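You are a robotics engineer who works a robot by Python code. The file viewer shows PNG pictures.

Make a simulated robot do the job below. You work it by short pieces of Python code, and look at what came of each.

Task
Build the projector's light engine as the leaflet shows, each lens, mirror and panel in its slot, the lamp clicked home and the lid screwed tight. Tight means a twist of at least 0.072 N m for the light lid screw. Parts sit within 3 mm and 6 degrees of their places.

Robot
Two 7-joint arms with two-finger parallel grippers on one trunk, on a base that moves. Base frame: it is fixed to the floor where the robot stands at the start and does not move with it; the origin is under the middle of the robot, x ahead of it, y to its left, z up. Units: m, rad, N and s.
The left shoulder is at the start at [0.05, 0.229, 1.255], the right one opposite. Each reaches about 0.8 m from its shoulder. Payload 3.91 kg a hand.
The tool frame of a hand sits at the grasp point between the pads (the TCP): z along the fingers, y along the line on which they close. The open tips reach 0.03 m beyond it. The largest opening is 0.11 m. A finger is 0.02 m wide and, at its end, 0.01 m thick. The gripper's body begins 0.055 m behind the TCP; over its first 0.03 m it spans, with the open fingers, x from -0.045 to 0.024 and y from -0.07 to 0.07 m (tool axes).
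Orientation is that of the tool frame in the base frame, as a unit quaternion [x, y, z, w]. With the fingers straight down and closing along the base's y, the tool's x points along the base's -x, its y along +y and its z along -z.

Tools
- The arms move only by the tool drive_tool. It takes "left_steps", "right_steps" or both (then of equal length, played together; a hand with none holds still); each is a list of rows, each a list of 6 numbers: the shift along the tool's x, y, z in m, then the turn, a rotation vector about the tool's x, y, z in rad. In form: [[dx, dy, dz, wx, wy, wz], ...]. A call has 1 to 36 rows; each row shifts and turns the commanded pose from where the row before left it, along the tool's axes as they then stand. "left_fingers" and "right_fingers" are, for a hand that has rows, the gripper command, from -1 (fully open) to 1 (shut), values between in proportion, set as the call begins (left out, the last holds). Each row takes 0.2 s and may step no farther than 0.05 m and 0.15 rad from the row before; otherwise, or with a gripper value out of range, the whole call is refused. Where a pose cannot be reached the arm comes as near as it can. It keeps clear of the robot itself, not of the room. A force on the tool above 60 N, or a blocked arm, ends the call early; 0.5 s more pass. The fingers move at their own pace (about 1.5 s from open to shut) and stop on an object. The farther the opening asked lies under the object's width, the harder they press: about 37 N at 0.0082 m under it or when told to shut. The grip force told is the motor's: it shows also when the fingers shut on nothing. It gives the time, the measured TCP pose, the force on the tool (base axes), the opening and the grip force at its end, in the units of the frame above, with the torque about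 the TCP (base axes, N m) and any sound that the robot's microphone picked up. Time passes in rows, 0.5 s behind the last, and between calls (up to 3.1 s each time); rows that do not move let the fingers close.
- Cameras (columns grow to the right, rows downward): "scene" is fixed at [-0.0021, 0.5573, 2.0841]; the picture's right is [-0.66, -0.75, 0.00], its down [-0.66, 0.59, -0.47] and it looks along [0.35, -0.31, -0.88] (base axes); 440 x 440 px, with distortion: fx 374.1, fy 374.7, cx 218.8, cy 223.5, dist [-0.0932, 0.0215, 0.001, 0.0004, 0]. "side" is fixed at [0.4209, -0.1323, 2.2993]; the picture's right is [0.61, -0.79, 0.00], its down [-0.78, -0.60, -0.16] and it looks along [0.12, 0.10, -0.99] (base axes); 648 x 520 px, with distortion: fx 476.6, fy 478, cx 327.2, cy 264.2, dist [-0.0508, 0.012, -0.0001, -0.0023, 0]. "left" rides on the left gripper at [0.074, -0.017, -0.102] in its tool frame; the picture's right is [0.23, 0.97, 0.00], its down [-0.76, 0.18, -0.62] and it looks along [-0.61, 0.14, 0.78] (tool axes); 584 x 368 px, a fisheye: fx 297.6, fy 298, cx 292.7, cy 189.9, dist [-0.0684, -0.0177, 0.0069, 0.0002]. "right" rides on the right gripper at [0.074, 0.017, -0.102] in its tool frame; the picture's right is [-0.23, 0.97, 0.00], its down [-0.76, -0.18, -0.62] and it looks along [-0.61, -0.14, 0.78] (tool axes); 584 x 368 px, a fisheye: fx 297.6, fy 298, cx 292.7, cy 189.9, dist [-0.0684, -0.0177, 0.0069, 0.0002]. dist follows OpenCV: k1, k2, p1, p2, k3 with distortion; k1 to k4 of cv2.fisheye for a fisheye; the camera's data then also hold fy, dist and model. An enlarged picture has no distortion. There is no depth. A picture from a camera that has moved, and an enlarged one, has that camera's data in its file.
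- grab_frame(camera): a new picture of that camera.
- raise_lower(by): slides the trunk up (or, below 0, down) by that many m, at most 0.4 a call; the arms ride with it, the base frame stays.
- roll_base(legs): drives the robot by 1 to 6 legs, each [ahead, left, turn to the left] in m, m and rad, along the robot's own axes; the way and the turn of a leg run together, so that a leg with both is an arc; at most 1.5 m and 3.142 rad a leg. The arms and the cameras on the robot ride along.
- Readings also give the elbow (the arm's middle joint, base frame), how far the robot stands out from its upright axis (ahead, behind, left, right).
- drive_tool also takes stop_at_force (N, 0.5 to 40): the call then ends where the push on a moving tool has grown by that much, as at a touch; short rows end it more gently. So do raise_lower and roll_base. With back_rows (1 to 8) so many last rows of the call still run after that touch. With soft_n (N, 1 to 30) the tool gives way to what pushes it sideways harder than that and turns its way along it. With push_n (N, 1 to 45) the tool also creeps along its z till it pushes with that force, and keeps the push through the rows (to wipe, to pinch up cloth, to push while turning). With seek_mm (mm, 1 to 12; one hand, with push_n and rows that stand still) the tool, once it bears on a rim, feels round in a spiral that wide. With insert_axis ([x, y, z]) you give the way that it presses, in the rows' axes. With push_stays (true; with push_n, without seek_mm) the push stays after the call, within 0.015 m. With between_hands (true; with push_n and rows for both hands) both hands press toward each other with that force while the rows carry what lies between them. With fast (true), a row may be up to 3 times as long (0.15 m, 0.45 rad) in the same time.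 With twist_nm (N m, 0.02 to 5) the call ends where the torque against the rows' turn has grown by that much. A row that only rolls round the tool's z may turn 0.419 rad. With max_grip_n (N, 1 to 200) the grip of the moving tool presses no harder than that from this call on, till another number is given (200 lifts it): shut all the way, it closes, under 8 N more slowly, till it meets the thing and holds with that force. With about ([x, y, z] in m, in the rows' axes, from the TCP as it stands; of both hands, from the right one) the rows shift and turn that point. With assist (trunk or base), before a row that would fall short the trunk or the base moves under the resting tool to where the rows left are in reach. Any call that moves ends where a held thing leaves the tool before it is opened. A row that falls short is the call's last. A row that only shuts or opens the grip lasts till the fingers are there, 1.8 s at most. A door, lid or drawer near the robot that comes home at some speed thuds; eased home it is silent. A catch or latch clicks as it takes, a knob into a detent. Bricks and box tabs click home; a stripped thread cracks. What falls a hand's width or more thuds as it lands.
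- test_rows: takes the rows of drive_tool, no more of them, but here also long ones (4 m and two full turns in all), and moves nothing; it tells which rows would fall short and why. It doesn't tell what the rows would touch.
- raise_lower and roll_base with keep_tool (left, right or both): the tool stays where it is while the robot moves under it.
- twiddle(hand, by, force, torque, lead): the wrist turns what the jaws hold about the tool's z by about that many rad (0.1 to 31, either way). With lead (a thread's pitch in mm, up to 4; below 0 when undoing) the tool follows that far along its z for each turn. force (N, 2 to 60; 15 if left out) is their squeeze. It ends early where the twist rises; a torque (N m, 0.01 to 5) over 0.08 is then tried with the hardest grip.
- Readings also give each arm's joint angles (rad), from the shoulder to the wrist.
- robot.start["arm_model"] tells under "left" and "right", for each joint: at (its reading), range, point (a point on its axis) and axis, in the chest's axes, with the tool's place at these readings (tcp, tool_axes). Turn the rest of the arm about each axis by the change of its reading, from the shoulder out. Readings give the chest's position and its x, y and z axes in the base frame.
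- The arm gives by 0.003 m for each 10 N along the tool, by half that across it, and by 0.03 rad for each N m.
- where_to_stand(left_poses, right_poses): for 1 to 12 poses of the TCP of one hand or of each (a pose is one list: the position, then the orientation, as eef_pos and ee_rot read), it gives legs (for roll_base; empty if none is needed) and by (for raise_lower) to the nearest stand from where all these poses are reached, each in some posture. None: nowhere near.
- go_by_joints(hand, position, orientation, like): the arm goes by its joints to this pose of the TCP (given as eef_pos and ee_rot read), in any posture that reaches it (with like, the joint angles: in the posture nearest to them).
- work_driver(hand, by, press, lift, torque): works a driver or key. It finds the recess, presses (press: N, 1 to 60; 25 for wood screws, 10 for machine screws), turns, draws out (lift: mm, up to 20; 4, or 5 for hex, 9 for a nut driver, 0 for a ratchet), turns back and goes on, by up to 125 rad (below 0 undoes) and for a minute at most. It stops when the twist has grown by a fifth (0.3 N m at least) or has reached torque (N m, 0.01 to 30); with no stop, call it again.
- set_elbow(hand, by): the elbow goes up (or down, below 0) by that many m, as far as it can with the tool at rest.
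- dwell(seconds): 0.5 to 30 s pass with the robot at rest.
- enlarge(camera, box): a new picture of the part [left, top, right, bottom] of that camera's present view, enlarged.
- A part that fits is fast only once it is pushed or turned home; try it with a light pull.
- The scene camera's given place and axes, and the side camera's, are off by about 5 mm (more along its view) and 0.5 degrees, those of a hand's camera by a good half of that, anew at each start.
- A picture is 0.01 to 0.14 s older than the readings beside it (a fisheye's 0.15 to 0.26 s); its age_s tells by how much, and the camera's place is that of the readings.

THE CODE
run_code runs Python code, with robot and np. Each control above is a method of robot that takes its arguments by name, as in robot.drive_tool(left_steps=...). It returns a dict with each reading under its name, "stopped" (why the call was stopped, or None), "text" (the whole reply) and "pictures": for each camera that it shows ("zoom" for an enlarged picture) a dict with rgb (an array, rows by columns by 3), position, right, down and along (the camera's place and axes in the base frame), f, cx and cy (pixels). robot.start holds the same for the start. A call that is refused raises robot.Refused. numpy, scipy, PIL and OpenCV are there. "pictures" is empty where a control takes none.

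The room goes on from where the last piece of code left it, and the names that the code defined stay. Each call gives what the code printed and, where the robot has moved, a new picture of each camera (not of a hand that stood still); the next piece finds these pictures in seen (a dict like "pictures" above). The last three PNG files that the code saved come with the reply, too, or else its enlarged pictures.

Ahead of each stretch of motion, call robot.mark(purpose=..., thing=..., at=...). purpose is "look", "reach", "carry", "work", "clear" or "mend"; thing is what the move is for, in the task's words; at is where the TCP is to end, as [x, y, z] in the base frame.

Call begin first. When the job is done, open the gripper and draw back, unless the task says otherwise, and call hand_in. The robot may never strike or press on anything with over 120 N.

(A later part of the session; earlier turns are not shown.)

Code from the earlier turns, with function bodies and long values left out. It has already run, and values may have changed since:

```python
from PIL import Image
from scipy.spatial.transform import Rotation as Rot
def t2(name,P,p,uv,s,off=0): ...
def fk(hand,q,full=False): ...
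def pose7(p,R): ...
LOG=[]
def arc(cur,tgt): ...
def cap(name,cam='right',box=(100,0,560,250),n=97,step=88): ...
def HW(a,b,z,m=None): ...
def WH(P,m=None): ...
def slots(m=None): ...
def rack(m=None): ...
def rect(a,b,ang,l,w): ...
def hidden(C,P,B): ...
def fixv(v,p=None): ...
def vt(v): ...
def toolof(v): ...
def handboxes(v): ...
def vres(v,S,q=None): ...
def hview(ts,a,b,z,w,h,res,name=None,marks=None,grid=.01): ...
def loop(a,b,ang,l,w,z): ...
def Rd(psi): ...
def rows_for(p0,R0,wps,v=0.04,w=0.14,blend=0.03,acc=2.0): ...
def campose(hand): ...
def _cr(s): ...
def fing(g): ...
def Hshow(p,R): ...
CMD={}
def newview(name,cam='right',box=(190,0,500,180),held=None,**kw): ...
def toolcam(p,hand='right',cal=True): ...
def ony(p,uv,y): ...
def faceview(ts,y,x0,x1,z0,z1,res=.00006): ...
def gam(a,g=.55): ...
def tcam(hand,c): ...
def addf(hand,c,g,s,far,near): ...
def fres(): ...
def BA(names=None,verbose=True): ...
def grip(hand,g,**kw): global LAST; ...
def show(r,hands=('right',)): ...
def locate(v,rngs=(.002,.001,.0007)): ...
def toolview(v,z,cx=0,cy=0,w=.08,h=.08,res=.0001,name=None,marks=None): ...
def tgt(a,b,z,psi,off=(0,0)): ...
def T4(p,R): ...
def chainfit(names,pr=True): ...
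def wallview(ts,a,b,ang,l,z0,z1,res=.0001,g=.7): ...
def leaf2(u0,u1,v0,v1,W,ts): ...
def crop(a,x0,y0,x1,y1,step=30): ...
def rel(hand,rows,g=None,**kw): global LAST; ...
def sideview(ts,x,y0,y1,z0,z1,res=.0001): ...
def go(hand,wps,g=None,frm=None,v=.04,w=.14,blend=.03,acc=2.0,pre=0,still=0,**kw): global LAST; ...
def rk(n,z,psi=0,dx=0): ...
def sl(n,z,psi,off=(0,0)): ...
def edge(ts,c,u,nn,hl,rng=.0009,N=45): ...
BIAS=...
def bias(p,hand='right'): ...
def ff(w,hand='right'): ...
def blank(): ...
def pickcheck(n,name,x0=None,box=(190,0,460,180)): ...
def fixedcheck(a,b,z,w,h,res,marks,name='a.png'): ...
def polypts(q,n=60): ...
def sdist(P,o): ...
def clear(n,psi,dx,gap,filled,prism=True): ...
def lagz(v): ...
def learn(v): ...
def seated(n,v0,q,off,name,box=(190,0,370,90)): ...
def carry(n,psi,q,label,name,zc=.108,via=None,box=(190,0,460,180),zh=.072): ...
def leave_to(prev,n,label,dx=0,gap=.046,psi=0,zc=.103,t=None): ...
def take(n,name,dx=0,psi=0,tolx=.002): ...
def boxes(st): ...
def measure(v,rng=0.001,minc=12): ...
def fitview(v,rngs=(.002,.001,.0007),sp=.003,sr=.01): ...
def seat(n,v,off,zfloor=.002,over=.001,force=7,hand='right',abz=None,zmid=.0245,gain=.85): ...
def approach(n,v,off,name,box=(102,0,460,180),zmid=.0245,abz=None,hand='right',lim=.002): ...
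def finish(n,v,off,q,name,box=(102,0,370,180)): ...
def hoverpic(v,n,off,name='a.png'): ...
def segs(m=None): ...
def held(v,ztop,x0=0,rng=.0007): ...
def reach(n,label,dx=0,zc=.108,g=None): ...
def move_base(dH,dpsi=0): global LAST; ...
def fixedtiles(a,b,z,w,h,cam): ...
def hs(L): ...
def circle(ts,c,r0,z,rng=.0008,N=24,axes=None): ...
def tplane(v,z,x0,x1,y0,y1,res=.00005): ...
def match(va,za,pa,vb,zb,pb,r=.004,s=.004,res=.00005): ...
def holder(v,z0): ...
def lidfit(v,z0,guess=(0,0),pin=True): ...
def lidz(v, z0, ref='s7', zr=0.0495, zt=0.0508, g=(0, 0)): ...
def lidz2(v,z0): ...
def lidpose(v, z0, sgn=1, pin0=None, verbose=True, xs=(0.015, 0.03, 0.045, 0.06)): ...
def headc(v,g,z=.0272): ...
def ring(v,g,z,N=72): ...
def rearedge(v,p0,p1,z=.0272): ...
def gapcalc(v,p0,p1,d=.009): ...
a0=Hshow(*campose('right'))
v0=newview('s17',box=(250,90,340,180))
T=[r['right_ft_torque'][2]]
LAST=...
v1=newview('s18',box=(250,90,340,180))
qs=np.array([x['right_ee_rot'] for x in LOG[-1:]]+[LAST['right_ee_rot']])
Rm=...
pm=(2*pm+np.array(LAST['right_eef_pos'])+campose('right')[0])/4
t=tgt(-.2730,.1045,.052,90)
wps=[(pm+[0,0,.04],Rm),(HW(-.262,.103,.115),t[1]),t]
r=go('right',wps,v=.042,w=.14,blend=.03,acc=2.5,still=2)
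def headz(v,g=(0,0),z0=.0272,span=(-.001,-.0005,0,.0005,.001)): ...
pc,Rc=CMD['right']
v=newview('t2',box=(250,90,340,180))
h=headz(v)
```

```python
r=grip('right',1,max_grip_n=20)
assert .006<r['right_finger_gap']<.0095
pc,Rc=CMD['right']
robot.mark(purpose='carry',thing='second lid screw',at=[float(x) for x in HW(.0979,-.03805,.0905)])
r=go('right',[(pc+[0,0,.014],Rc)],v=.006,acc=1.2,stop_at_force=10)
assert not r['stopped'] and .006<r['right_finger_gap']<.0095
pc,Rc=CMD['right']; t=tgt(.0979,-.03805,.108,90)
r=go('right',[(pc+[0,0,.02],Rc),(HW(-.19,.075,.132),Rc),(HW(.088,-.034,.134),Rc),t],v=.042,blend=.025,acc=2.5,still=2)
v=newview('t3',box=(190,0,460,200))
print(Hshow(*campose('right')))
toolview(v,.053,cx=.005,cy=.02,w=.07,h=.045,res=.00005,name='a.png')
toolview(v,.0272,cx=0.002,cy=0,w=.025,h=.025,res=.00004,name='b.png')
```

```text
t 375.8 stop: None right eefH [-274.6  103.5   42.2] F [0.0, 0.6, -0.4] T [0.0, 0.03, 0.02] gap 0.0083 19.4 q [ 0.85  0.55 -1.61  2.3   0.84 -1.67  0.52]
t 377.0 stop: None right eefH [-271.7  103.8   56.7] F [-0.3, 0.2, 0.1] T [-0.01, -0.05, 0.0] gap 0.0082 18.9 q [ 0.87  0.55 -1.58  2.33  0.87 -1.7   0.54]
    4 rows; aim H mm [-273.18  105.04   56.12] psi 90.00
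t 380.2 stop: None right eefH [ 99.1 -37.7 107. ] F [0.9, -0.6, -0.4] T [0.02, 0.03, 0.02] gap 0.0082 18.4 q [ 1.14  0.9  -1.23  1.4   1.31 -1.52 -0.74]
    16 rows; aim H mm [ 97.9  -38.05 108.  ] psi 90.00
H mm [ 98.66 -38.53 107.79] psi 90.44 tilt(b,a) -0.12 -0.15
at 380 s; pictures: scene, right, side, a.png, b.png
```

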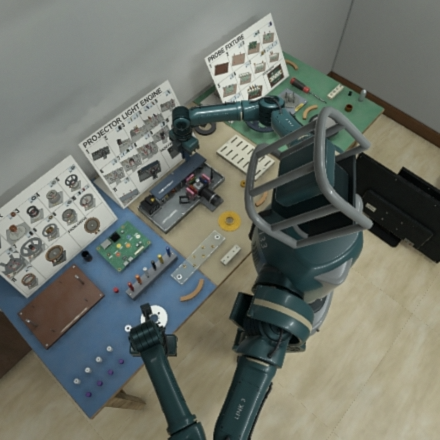

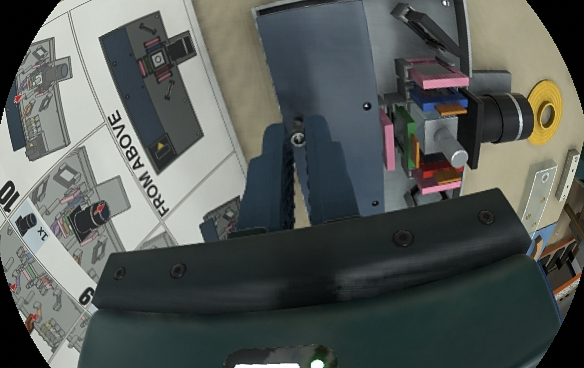

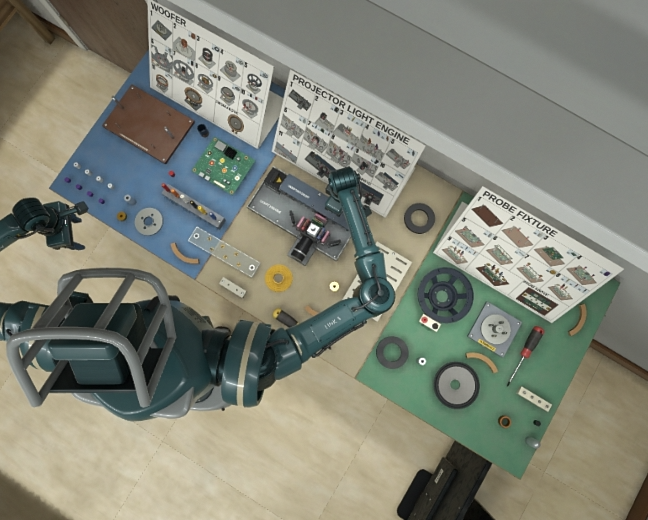

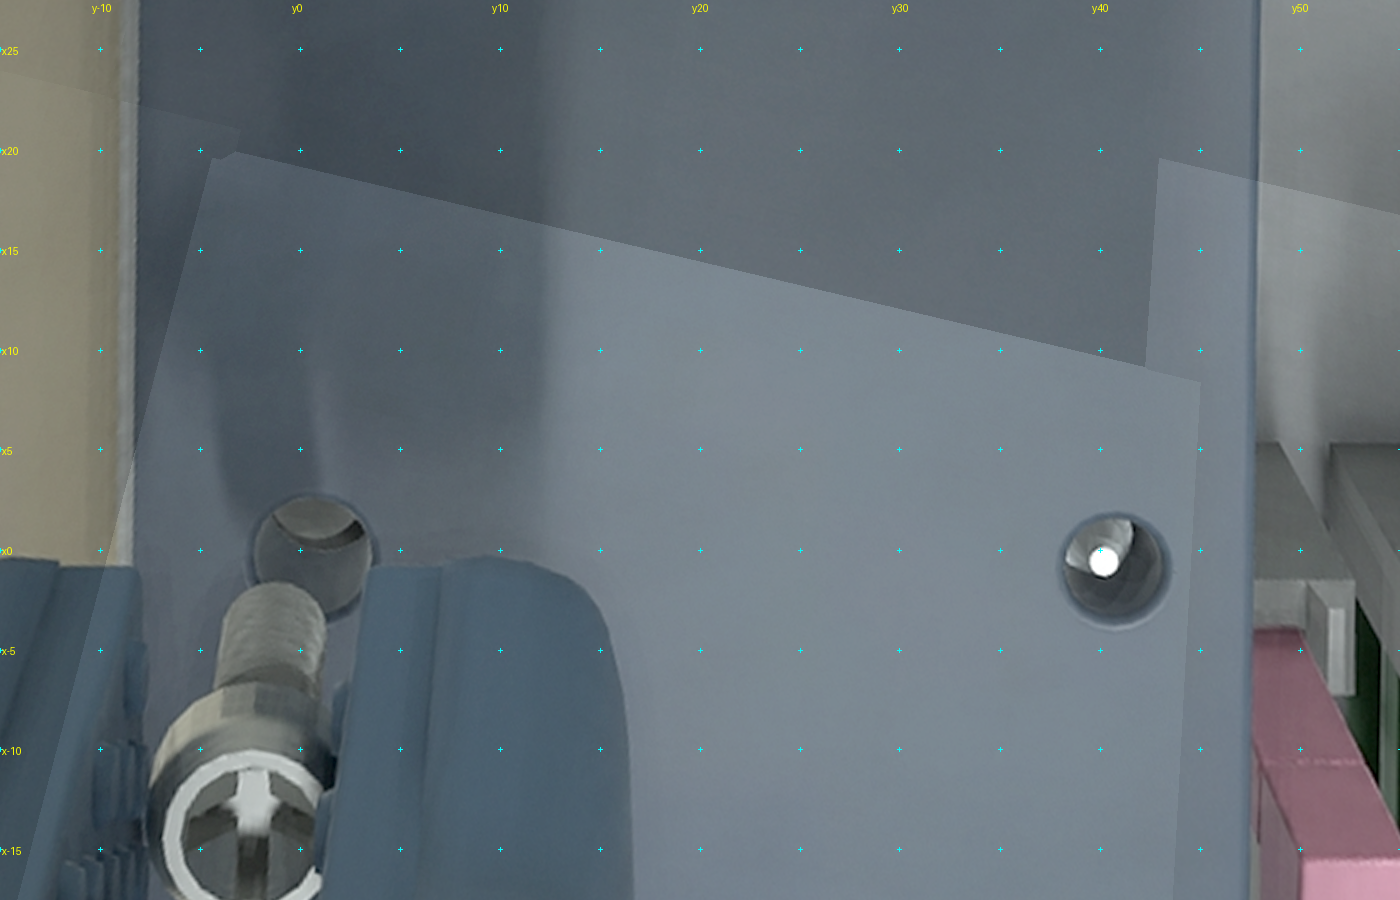

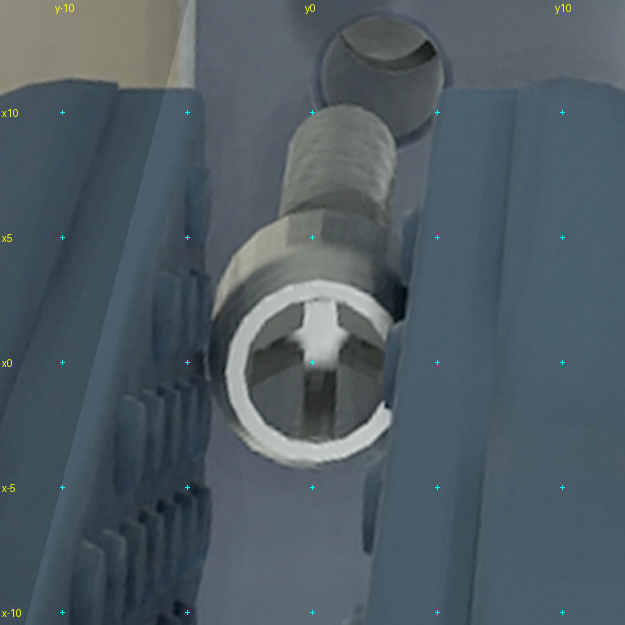

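```python
headz(v,(-.0003,.0001))
lidpose(v,.0527,1,(-.0008,.0407),xs=(.01,.02,.03,.045))
pc,Rc=CMD['right']
r=go('right',[(pc+Rc@np.array([.0003,.0013,.0058]),Rc)],v=.003,acc=1,still=2)
v=newview('t4',box=(190,0,460,200))
lidpose(v,.0467,1,(-.001,.0395),xs=(.01,.02,.03,.045))
im=toolview(v,.0467,cx=.0,cy=.0,w=.025,h=.03,res=.00003,name='a.png')
print(Hshow(*campose('right')))
```

```text
head at [-0.09  0.2 ] z 26.76 q 0.013
[-8.25 -8.13 -8.03 -7.83] [47.31 47.62 47.75] pin [-0.96 40.74  2.66] ang 0.68 pin-edge 49.12 w 55.89
t 381.3 stop: None right eefH [ 96.1 -38.3 101.8] F [0.5, 0.4, -0.2] T [-0.03, -0.01, -0.03] gap 0.0082 18.8 q [ 1.13  0.9  -1.24  1.4   1.3  -1.51 -0.74]
    5 rows; aim H mm [ 96.6  -38.35 102.2 ] psi 90.00
[-9.81 -9.69 -9.58 -9.4 ] [45.7  45.74 45.95] pin [-0.99 39.34  2.14] ang 0.67 pin-edge 49.28 w 55.68
H mm [ 97.43 -36.78 102.41] psi 90.36 tilt(b,a) -0.33 -0.10
at 381 s; pictures: scene, right, side, a.png
```

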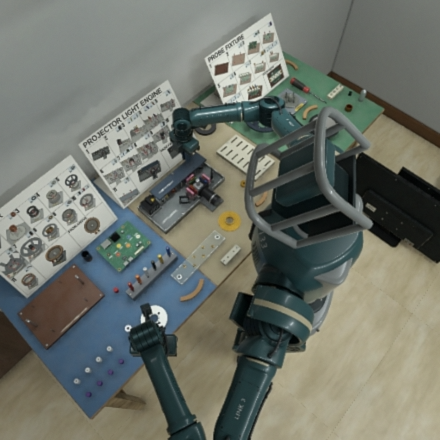

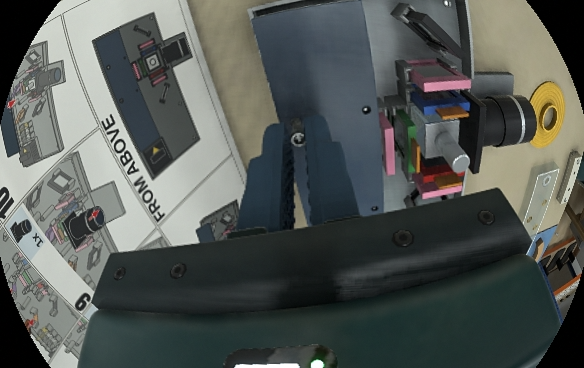

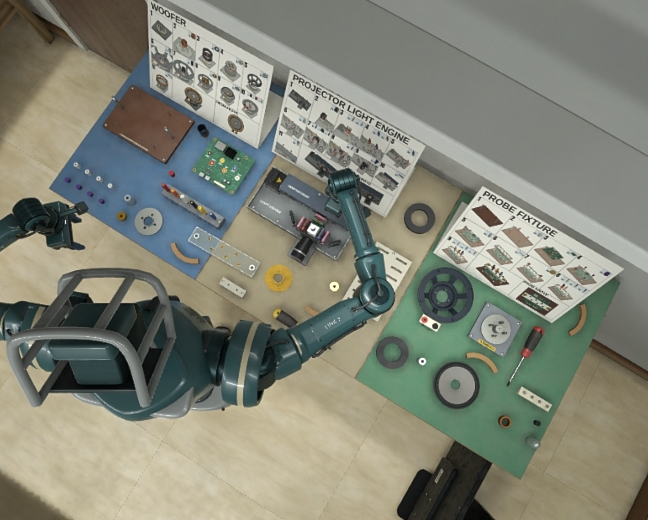

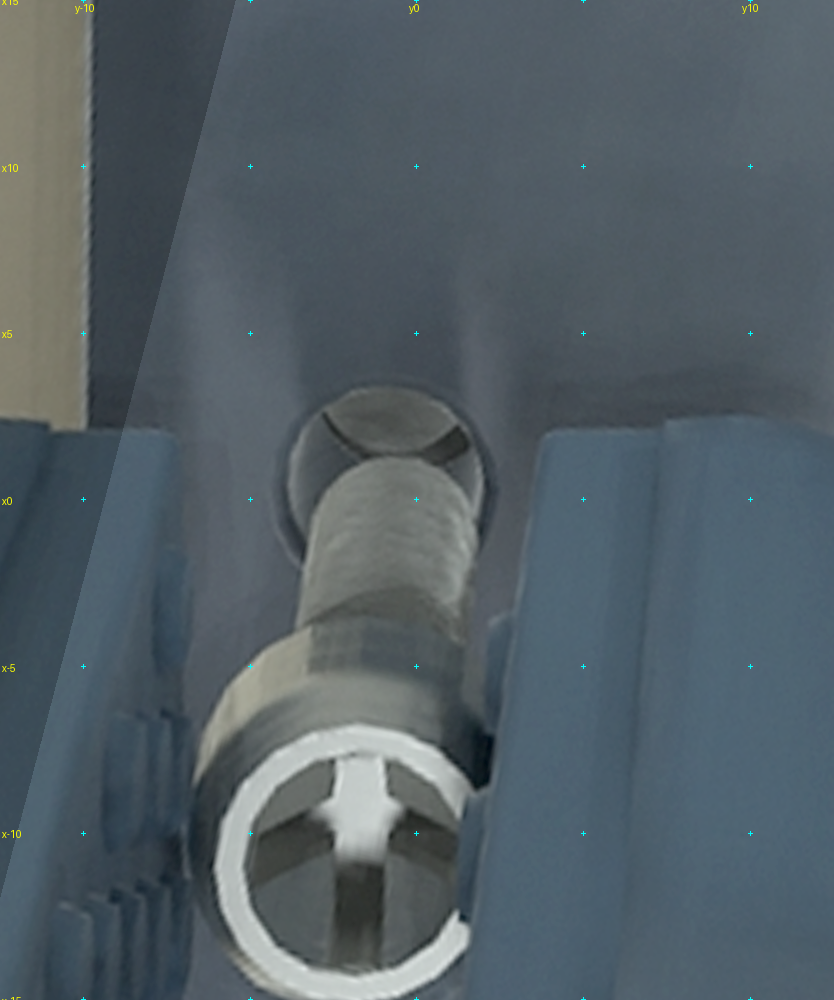

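```python
pc,Rc=CMD['right']
P0=pc+Rc@np.array([.0007,-.0004,0])
r=go('right',[(P0+[0,0,-.0012],Rc),(P0+[0,0,-.0135],Rc)],v=.0018,blend=.0003,acc=1,stop_at_force=4)
v=newview('t5',box=(190,0,460,200))
lidpose(v,.035,1,(-.0008,.0402),xs=(.01,.02,.03,.045)); headz(v,(-.0002,.0002))
im=toolview(v,.0272,cx=.003,cy=.0,w=.025,h=.03,res=.00003,name='a.png')
print(Hshow(*campose('right')))
```

```text
t 383.9 stop: stopped in row 9 (right hand): the force on the tool changed by as much as was asked; the commanded pose now lies on the row's line, as far along as the tool got right eefH [ 98.7 -38.7  91.3] F [1.5, 1.4, -0.2] T [0.02, -0.05, -0.03] gap 0.0082 19.1 q [ 1.13  0.9  -1.27  1.38  1.31 -1.47 -0.74]
    stopped in row 9 (right hand): the force on the tool changed by as much as was asked; the commanded pose now lies on the row's line, as far along as the tool got
    9 rows; aim H mm [ 97.   -39.05  88.7 ] psi 90.00
[-8.2  -8.06 -7.97 -7.8 ] [47.39 47.49 47.6 ] pin [-1.   40.56  2.6 ] ang 0.65 pin-edge 48.88 w 55.76
head at [-0.25  0.1 ] z 27.04 q 0.011
H mm [ 98.86 -38.2   91.2 ] psi 90.29 tilt(b,a) -0.40 0.03
at 384 s; pictures: scene, right, side, a.png
```

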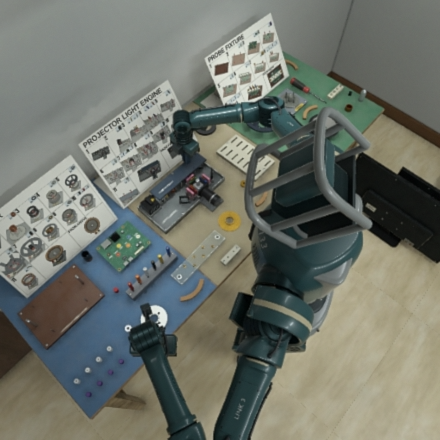

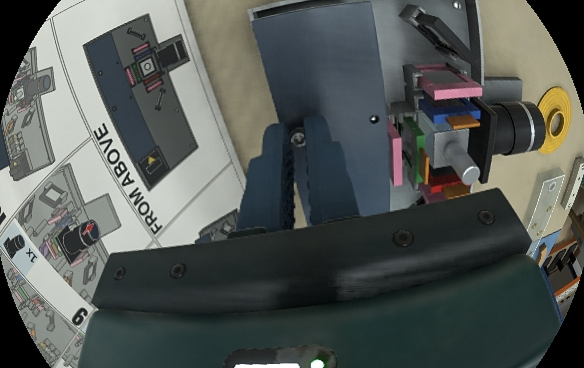

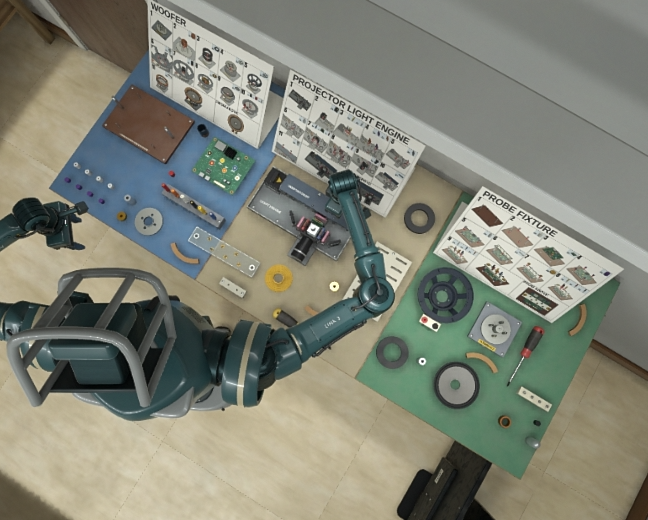

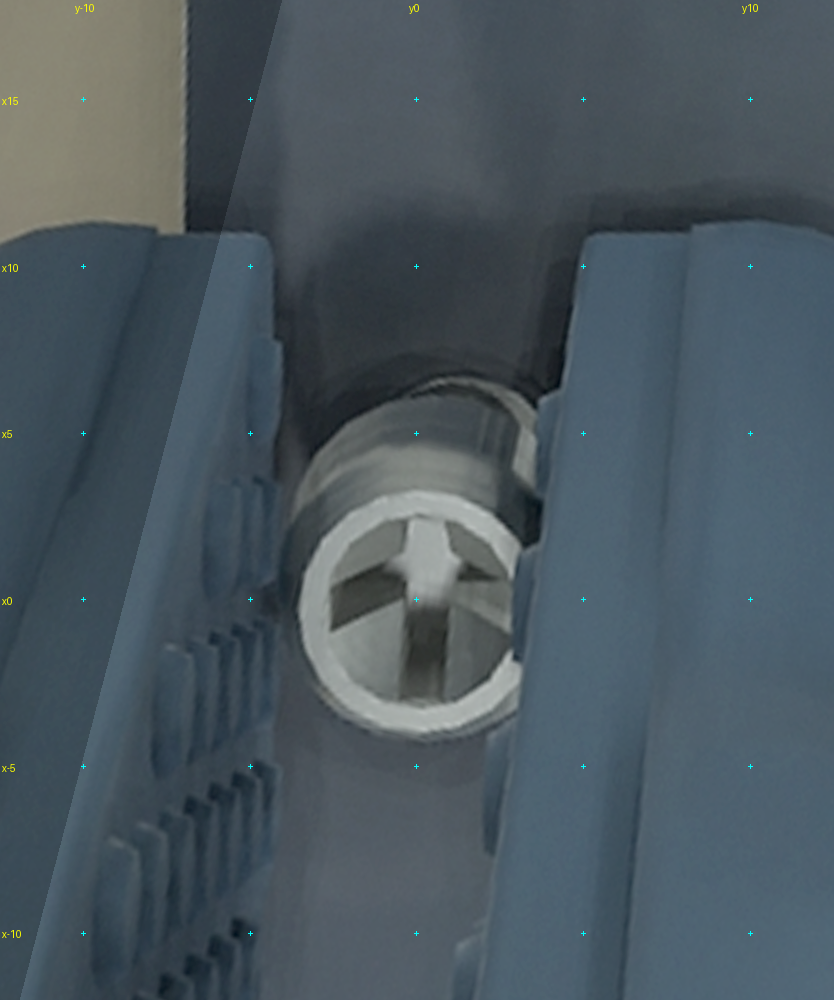

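```python
robot.mark(purpose='work',thing='second lid screw',at=[float(x) for x in HW(.0979,-.03805,.086)])
r=robot.twiddle(hand='right',by=31,force=20,torque=0.11,lead=0.8); LAST=r; CMD['right']=None; show(r)
v=newview('t6',box=(102,0,500,260))
print(Hshow(*campose('right')))
headz(v,(.0003,0))
toolview(v,.0272,cx=.003,cy=.0,w=.03,h=.03,res=.00004,name='a.png')
```

```text
t 445.9 stop: None right eefH [ 99.1 -38.4  87.5] F [-0.6, 0.2, 0.3] T [0.03, 0.02, 0.02] gap 0.0156 0.1 q [ 0.62  0.34 -0.04  1.37  0.33 -1.99  2.28]
    fingers rolled: 22.34 | strokes: 8
H mm [ 99.79 -37.98  87.46] psi -110.80 tilt(b,a) -0.02 0.43
head at [ 0.51 -0.4 ] z 26.22 q 0.004
at 446 s; pictures: scene, right, side, a.png
```

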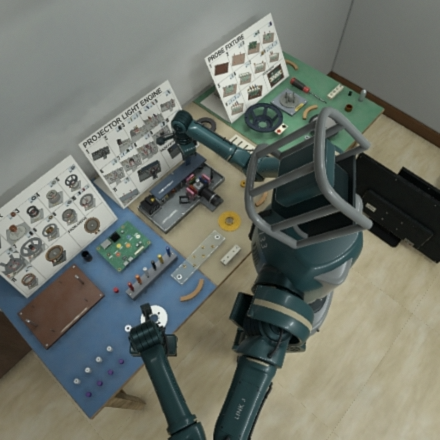

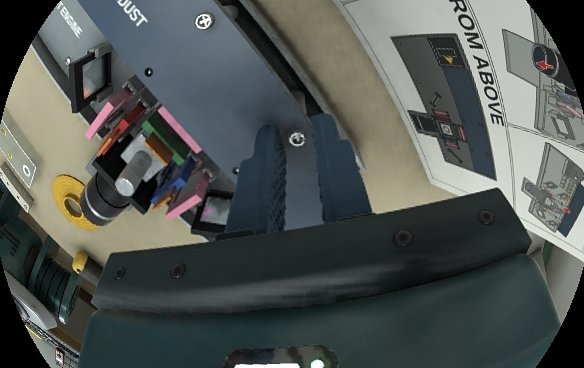

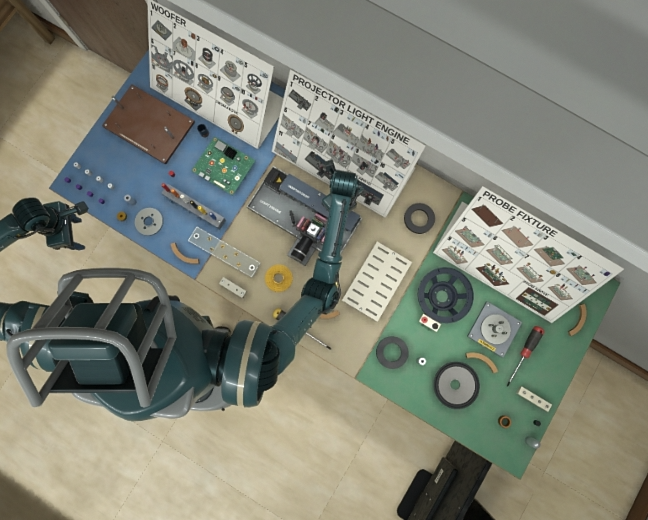

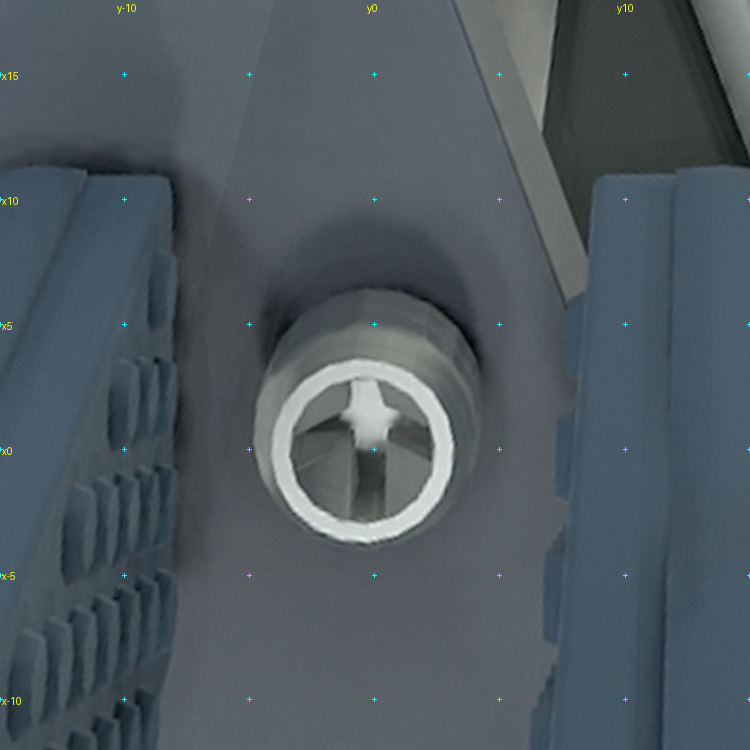

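```python
r=robot.twiddle(hand='right',by=18,force=25,torque=0.11,lead=0.45); LAST=r; CMD['right']=None; show(r)
v=newview('t7',box=(102,0,500,260))
print(Hshow(*campose('right')))
headz(v,(.0003,0))
toolview(v,.0272,cx=.003,cy=.0,w=.03,h=.03,res=.00004,name='a.png')
toolview(v,.031,cx=.015,cy=0,w=.17,h=.1,res=.00012,name='b.png')
```

```text
t 480.7 stop: the arm has no room for the strokes right eefH [ 97.9 -38.1  86.1] F [0.1, 0.0, -0.2] T [0.0, -0.02, 0.02] gap 0.0075 27.5 q [ 0.62  0.23  0.1   1.37  0.15 -2.02  3.03]
    fingers rolled: 3.613 | strokes: 7 | stopped: the arm has no room for the strokes
H mm [ 97.93 -38.64  87.35] psi -160.37 tilt(b,a) 0.07 0.62
head at [0.91 0.1 ] z 26.69 q 0.007
at 481 s; pictures: scene, right, side, a.png, b.png
```

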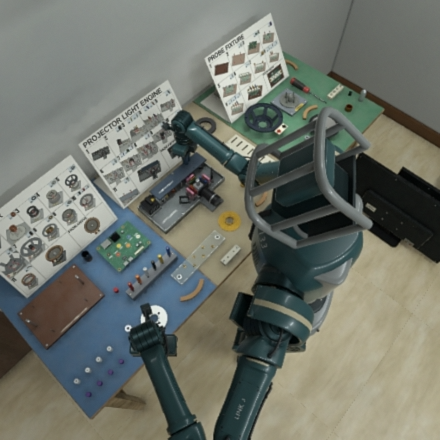

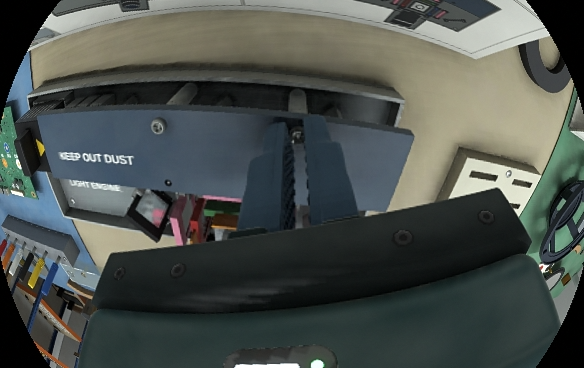

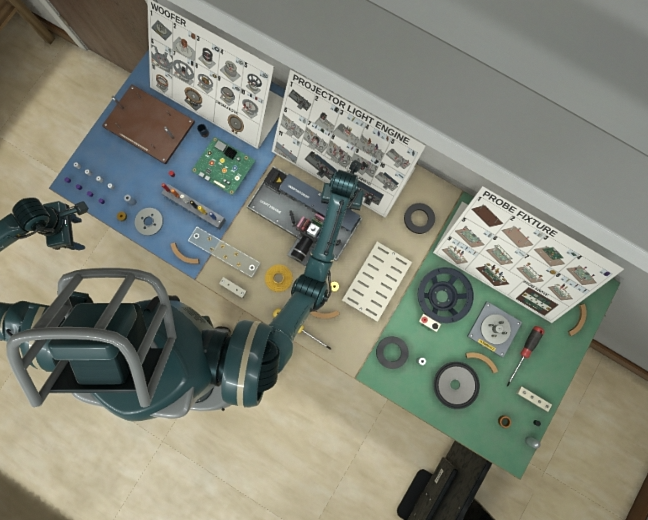

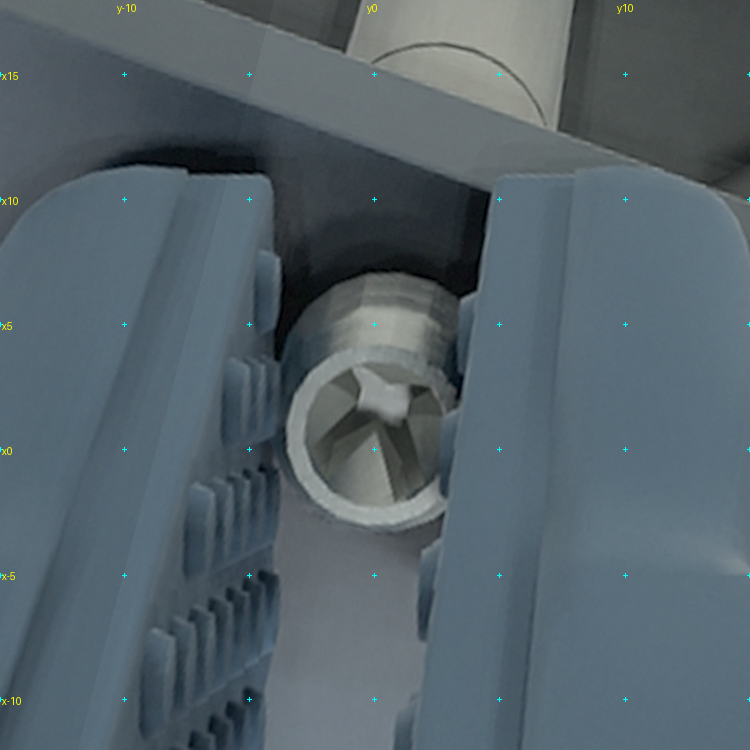

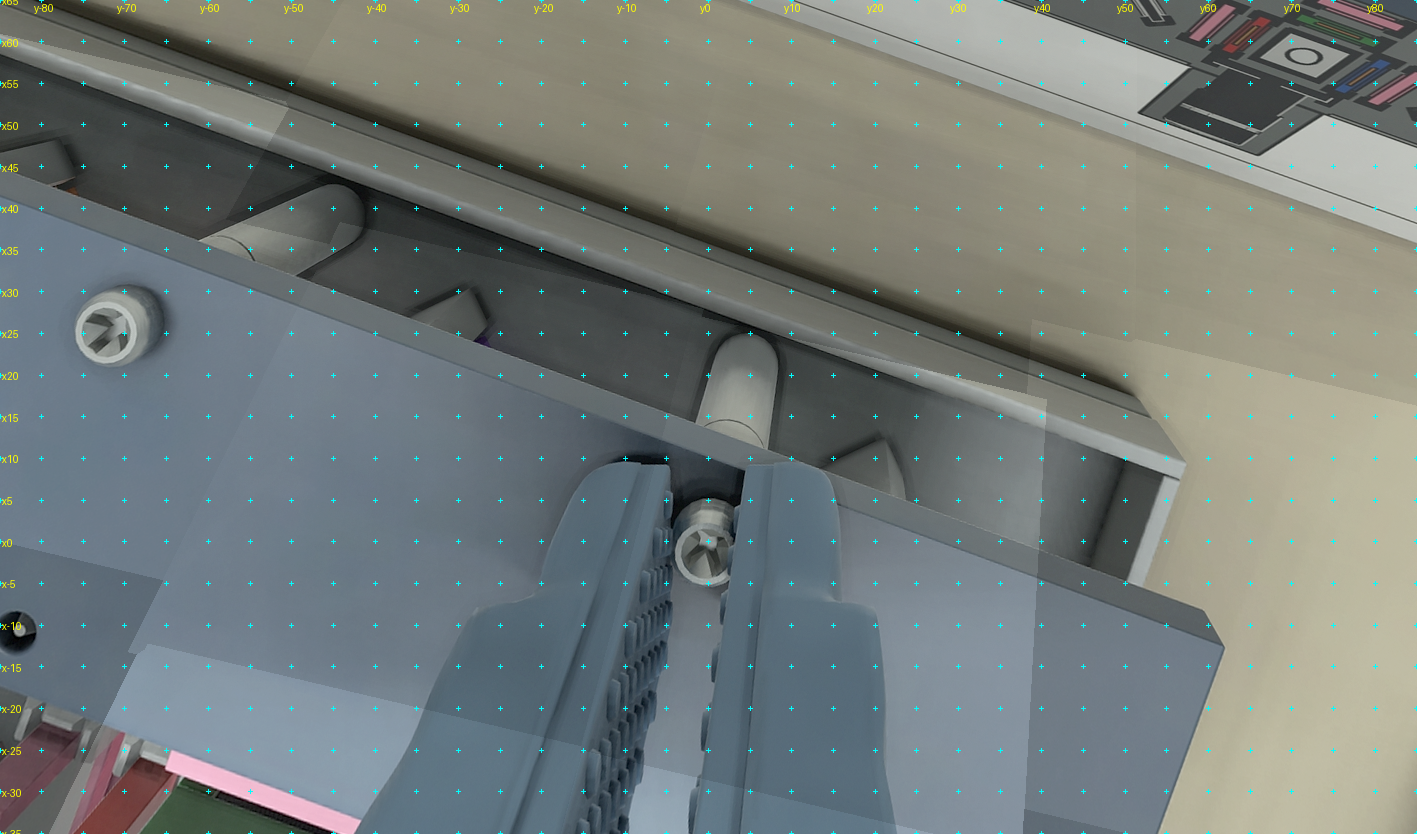

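```python
rows=[[0,0,0,0,0,-a] for a in (.15,.3)+(.4,)*8+(.3,.15)]
print(robot.test_rows(right_steps=rows)['text'])
r=grip('right',fing(.016))
r=rel('right',rows+[[0]*6]*2,stop_at_force=15) if False else rel('right',rows+[[0]*6]*2)
print([l for l in r['text'].split('\n') if 'allow' in l])
v=newview('t8',box=(190,0,460,200))
print(Hshow(*campose('right')))
headz(v,(0,0))
toolview(v,.0272,cx=.003,cy=.0,w=.03,h=.03,res=.00004,name='a.png')
```

```text
every row is in reach
t 481.3 stop: None right eefH [ 97.9 -38.1  86.1] F [0.3, 0.0, -0.4] T [0.01, 0.02, 0.01] gap 0.0155 0.0 q [ 0.62  0.23  0.1   1.37  0.15 -2.02  3.03]
t 484.2 stop: None right eefH [ 98.6 -38.8  86.1] F [-0.4, -0.2, 0.3] T [0.02, 0.02, 0.01] gap 0.0155 0.0 q [ 0.79  0.74 -0.67  1.37  0.97 -1.72 -0.6 ]
["right joints allow a turn about the tool's z of: [4.014, -2.443]"]
H mm [ 97.96 -37.6   85.2 ] psi 74.76 tilt(b,a) 0.05 0.76
head at [0.41 0.31] z 26.81 q 0.032
at 484 s; pictures: scene, right, side, a.png
```

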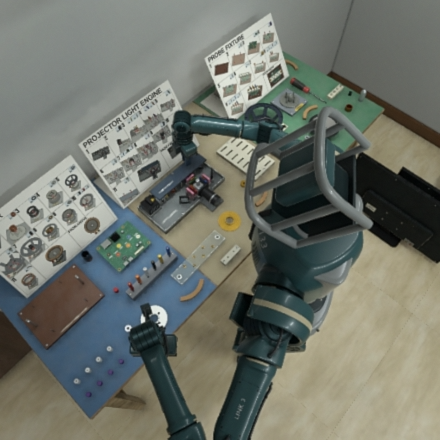

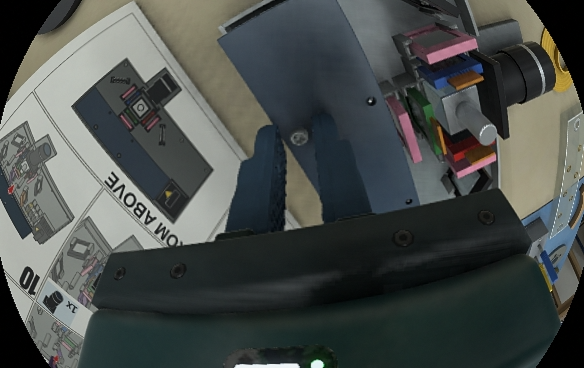

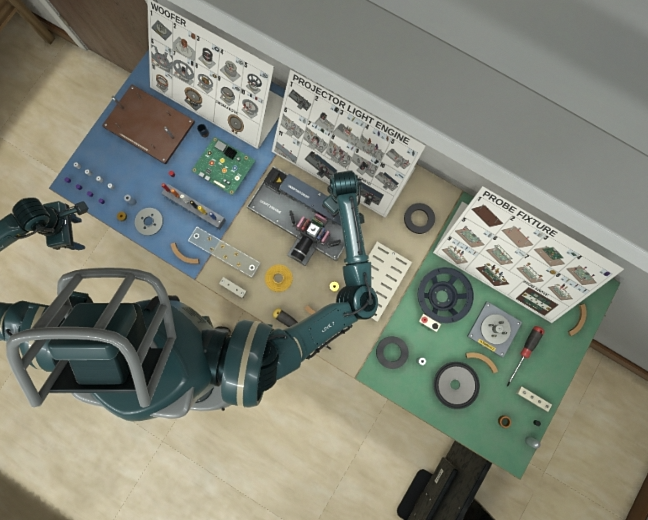

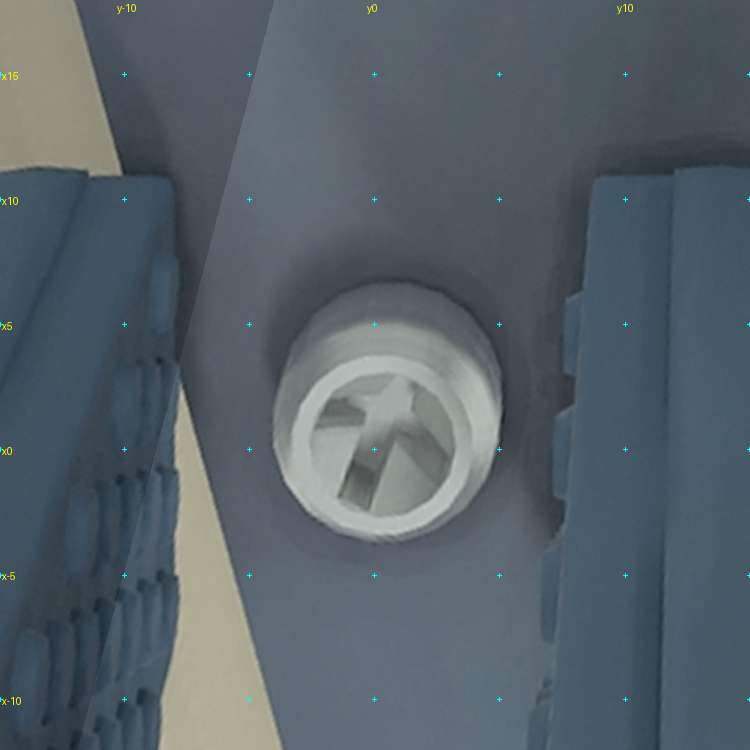

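```python
r=robot.twiddle(hand='right',by=12,force=25,torque=0.11,lead=0.7); LAST=r; CMD['right']=None; show(r)
v=newview('t9',box=(102,0,500,260))
print(Hshow(*campose('right')))
headz(v,(.0003,0))
toolview(v,.0272,cx=.003,cy=.0,w=.03,h=.03,res=.00004,name='a.png')
toolview(v,.031,cx=.015,cy=0,w=.17,h=.1,res=.00012,name='b.png')
```

```text
t 527.5 stop: the twist at the wrist rose to the torque asked for right eefH [ 98.7 -38.9  86. ] F [0.2, -1.0, -0.3] T [0.02, -0.01, 0.0] gap 0.0153 0.0 q [ 0.66  0.55 -0.32  1.37  0.67 -1.87  0.51]
    fingers rolled: 7.435 | strokes: 6 | stopped: the twist at the wrist rose to the torque asked for
H mm [ 97.47 -38.05  86.28] psi 2.47 tilt(b,a) -0.11 0.90
head at [0.57 0.14] z 26.34 q 0.006
at 528 s; pictures: scene, right, side, a.png, b.png
```

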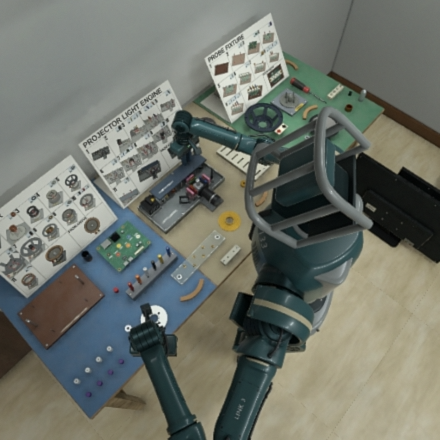

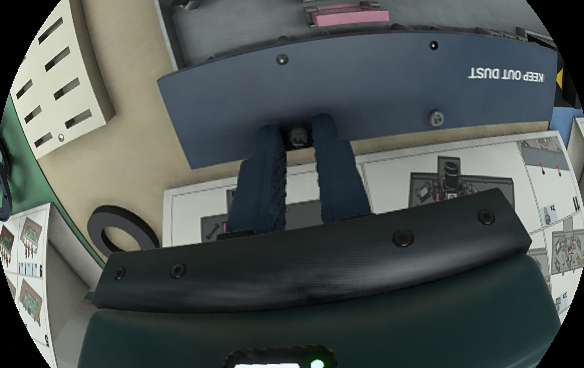

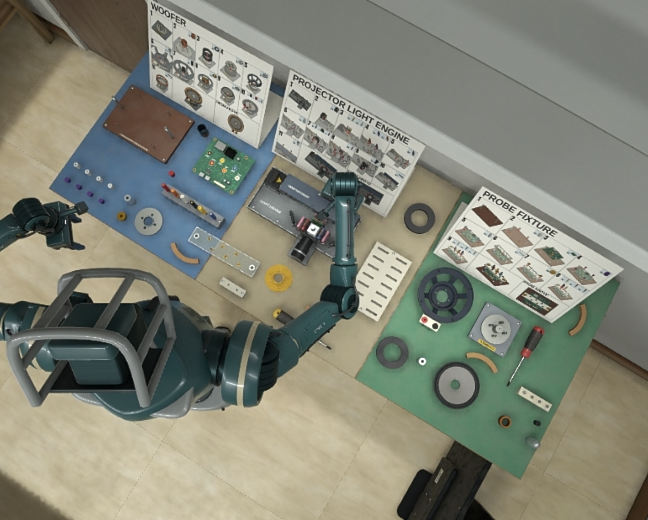

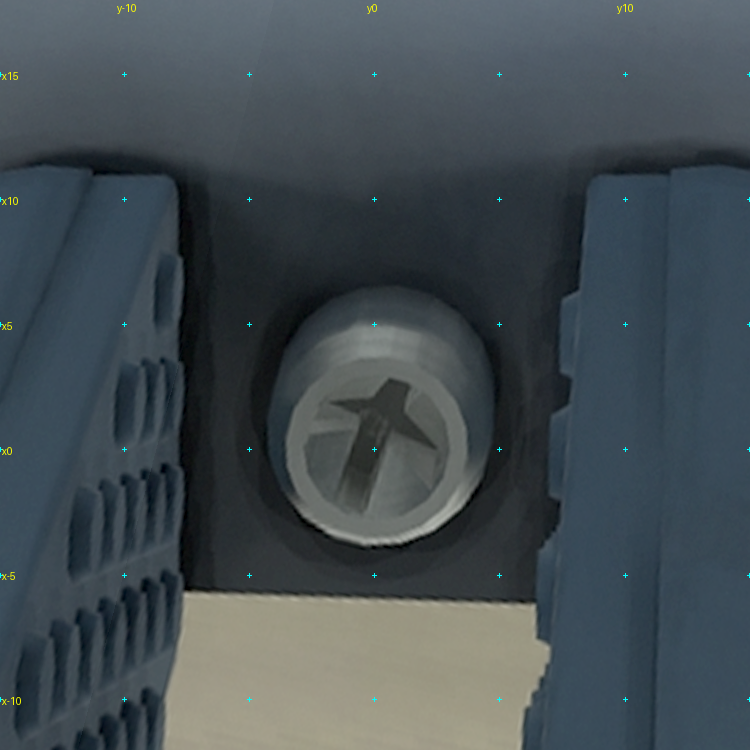

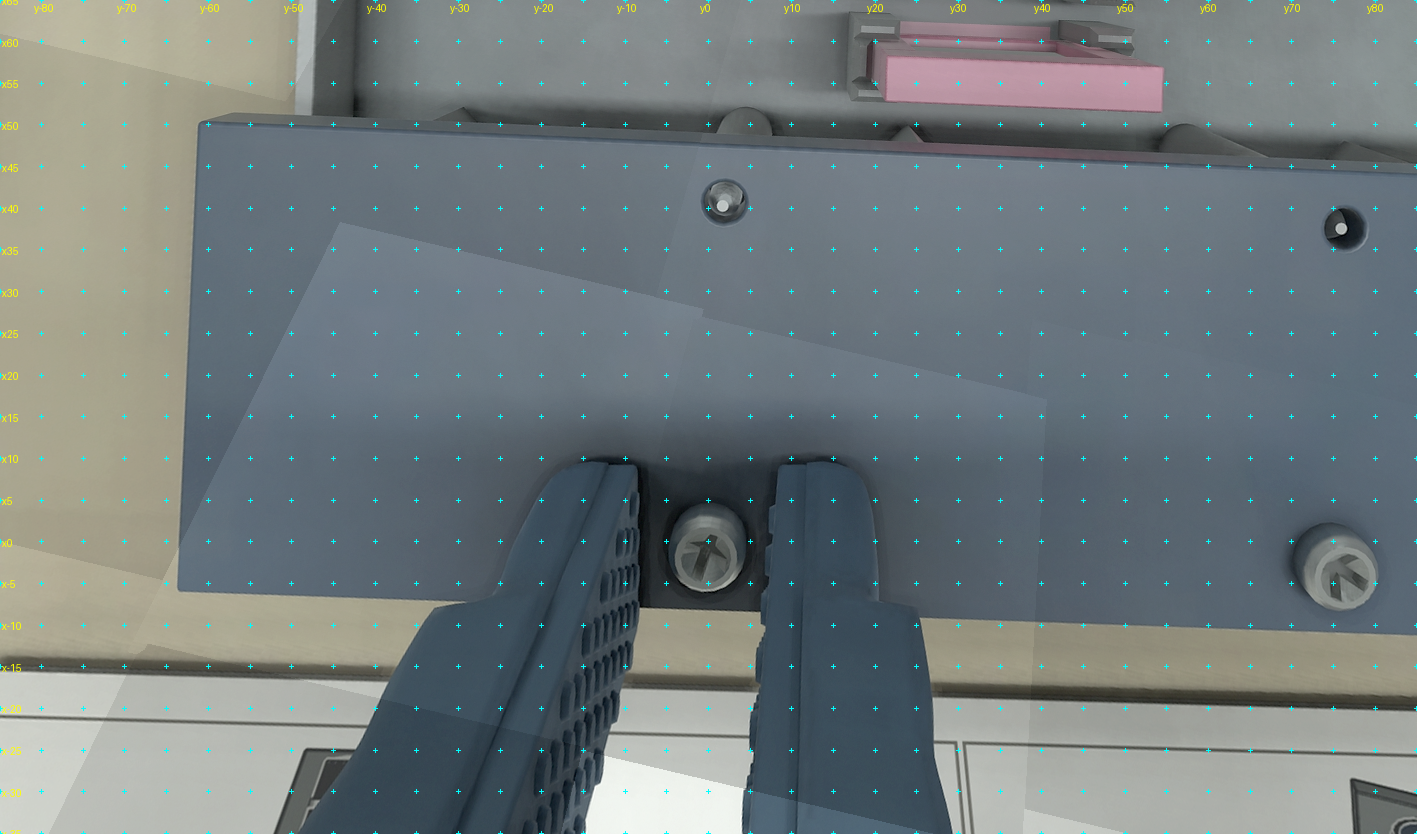

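```python
Rm=Rot.concatenate([Rot.from_quat(LAST['right_ee_rot']),Rot.from_matrix(campose('right')[1]),Rot.from_matrix(toolof(v)[1])]).mean().as_matrix()
pm=(np.array(LAST['right_eef_pos'])+campose('right')[0])/2
CMD['right']=(pm,Rm); t=tgt(-.13,-.21,.2,2)
wps=[(pm+[0,0,.065],Rm),t]
print(robot.test_rows(right_steps=rows_for(pm,Rm,wps,v=.04,w=.14,blend=.03,acc=2.5))['text'])
robot.mark(purpose='clear',thing='light engine',at=[float(x) for x in t[0]])
r=go('right',wps,g=fing(.07),v=.04,blend=.03,acc=2.5,still=1)
print(slots())
ta=fixedtiles(.0,.06,.03,.42,.30,'side'); tb=fixedtiles(.0,.06,.03,.42,.30,'scene')
hview(ta,.0,.06,.045,.42,.28,.0003,name='a.png',grid=1); hview(tb,.0,.06,.045,.42,.28,.0003,name='b.png',grid=1)
```

```text
every row is in reach
t 530.4 stop: None right eefH [-128.6 -210.8  199.6] F [0.0, -0.4, 0.7] T [0.03, -0.02, -0.05] gap 0.0704 0.0 q [ 0.46  2.13 -0.81  2.35  1.77 -1.04  0.72]
    13 rows; aim H mm [-130. -210.  200.] psi 2.00
{'W1': (np.float64(0.07500958254083925), np.float64(0.14298300283372162), 0), 'W2': (np.float64(0.07500958254083925), np.float64(0.12699008087757585), 0), 'Y': (np.float64(0.07500958254083925), np.float64(0.11099715892143008), 0), 'O': (np.float64(0.07500958254083925), np.float64(0.07500958254083925), 45), 'P': (np.float64(0.07500958254083925), 0, 45), 'M1': (0, np.float64(0.07500958254083925), 45), 'M2': (np.float64(0.07500958254083925), np.float64(-0.07500958254083925), 45), 'M3': (0, np.float64(-0.07500958254083925), 135), 'R': (0, np.float64(0.027006967635324876), 0), 'B': (0, np.float64(-0.027006967635324876), 0), 'G': (np.float64(0.027006967635324876), 0, 90), 'K1': (0, np.float64(0.042997537160259815), 0), 'K2': (0, np.float64(-0.042997537160259815), 0), 'K3': (np.float64(0.042997537160259815), 0, 90)}
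at 530 s; pictures: scene, right, side, a.png, b.png
```

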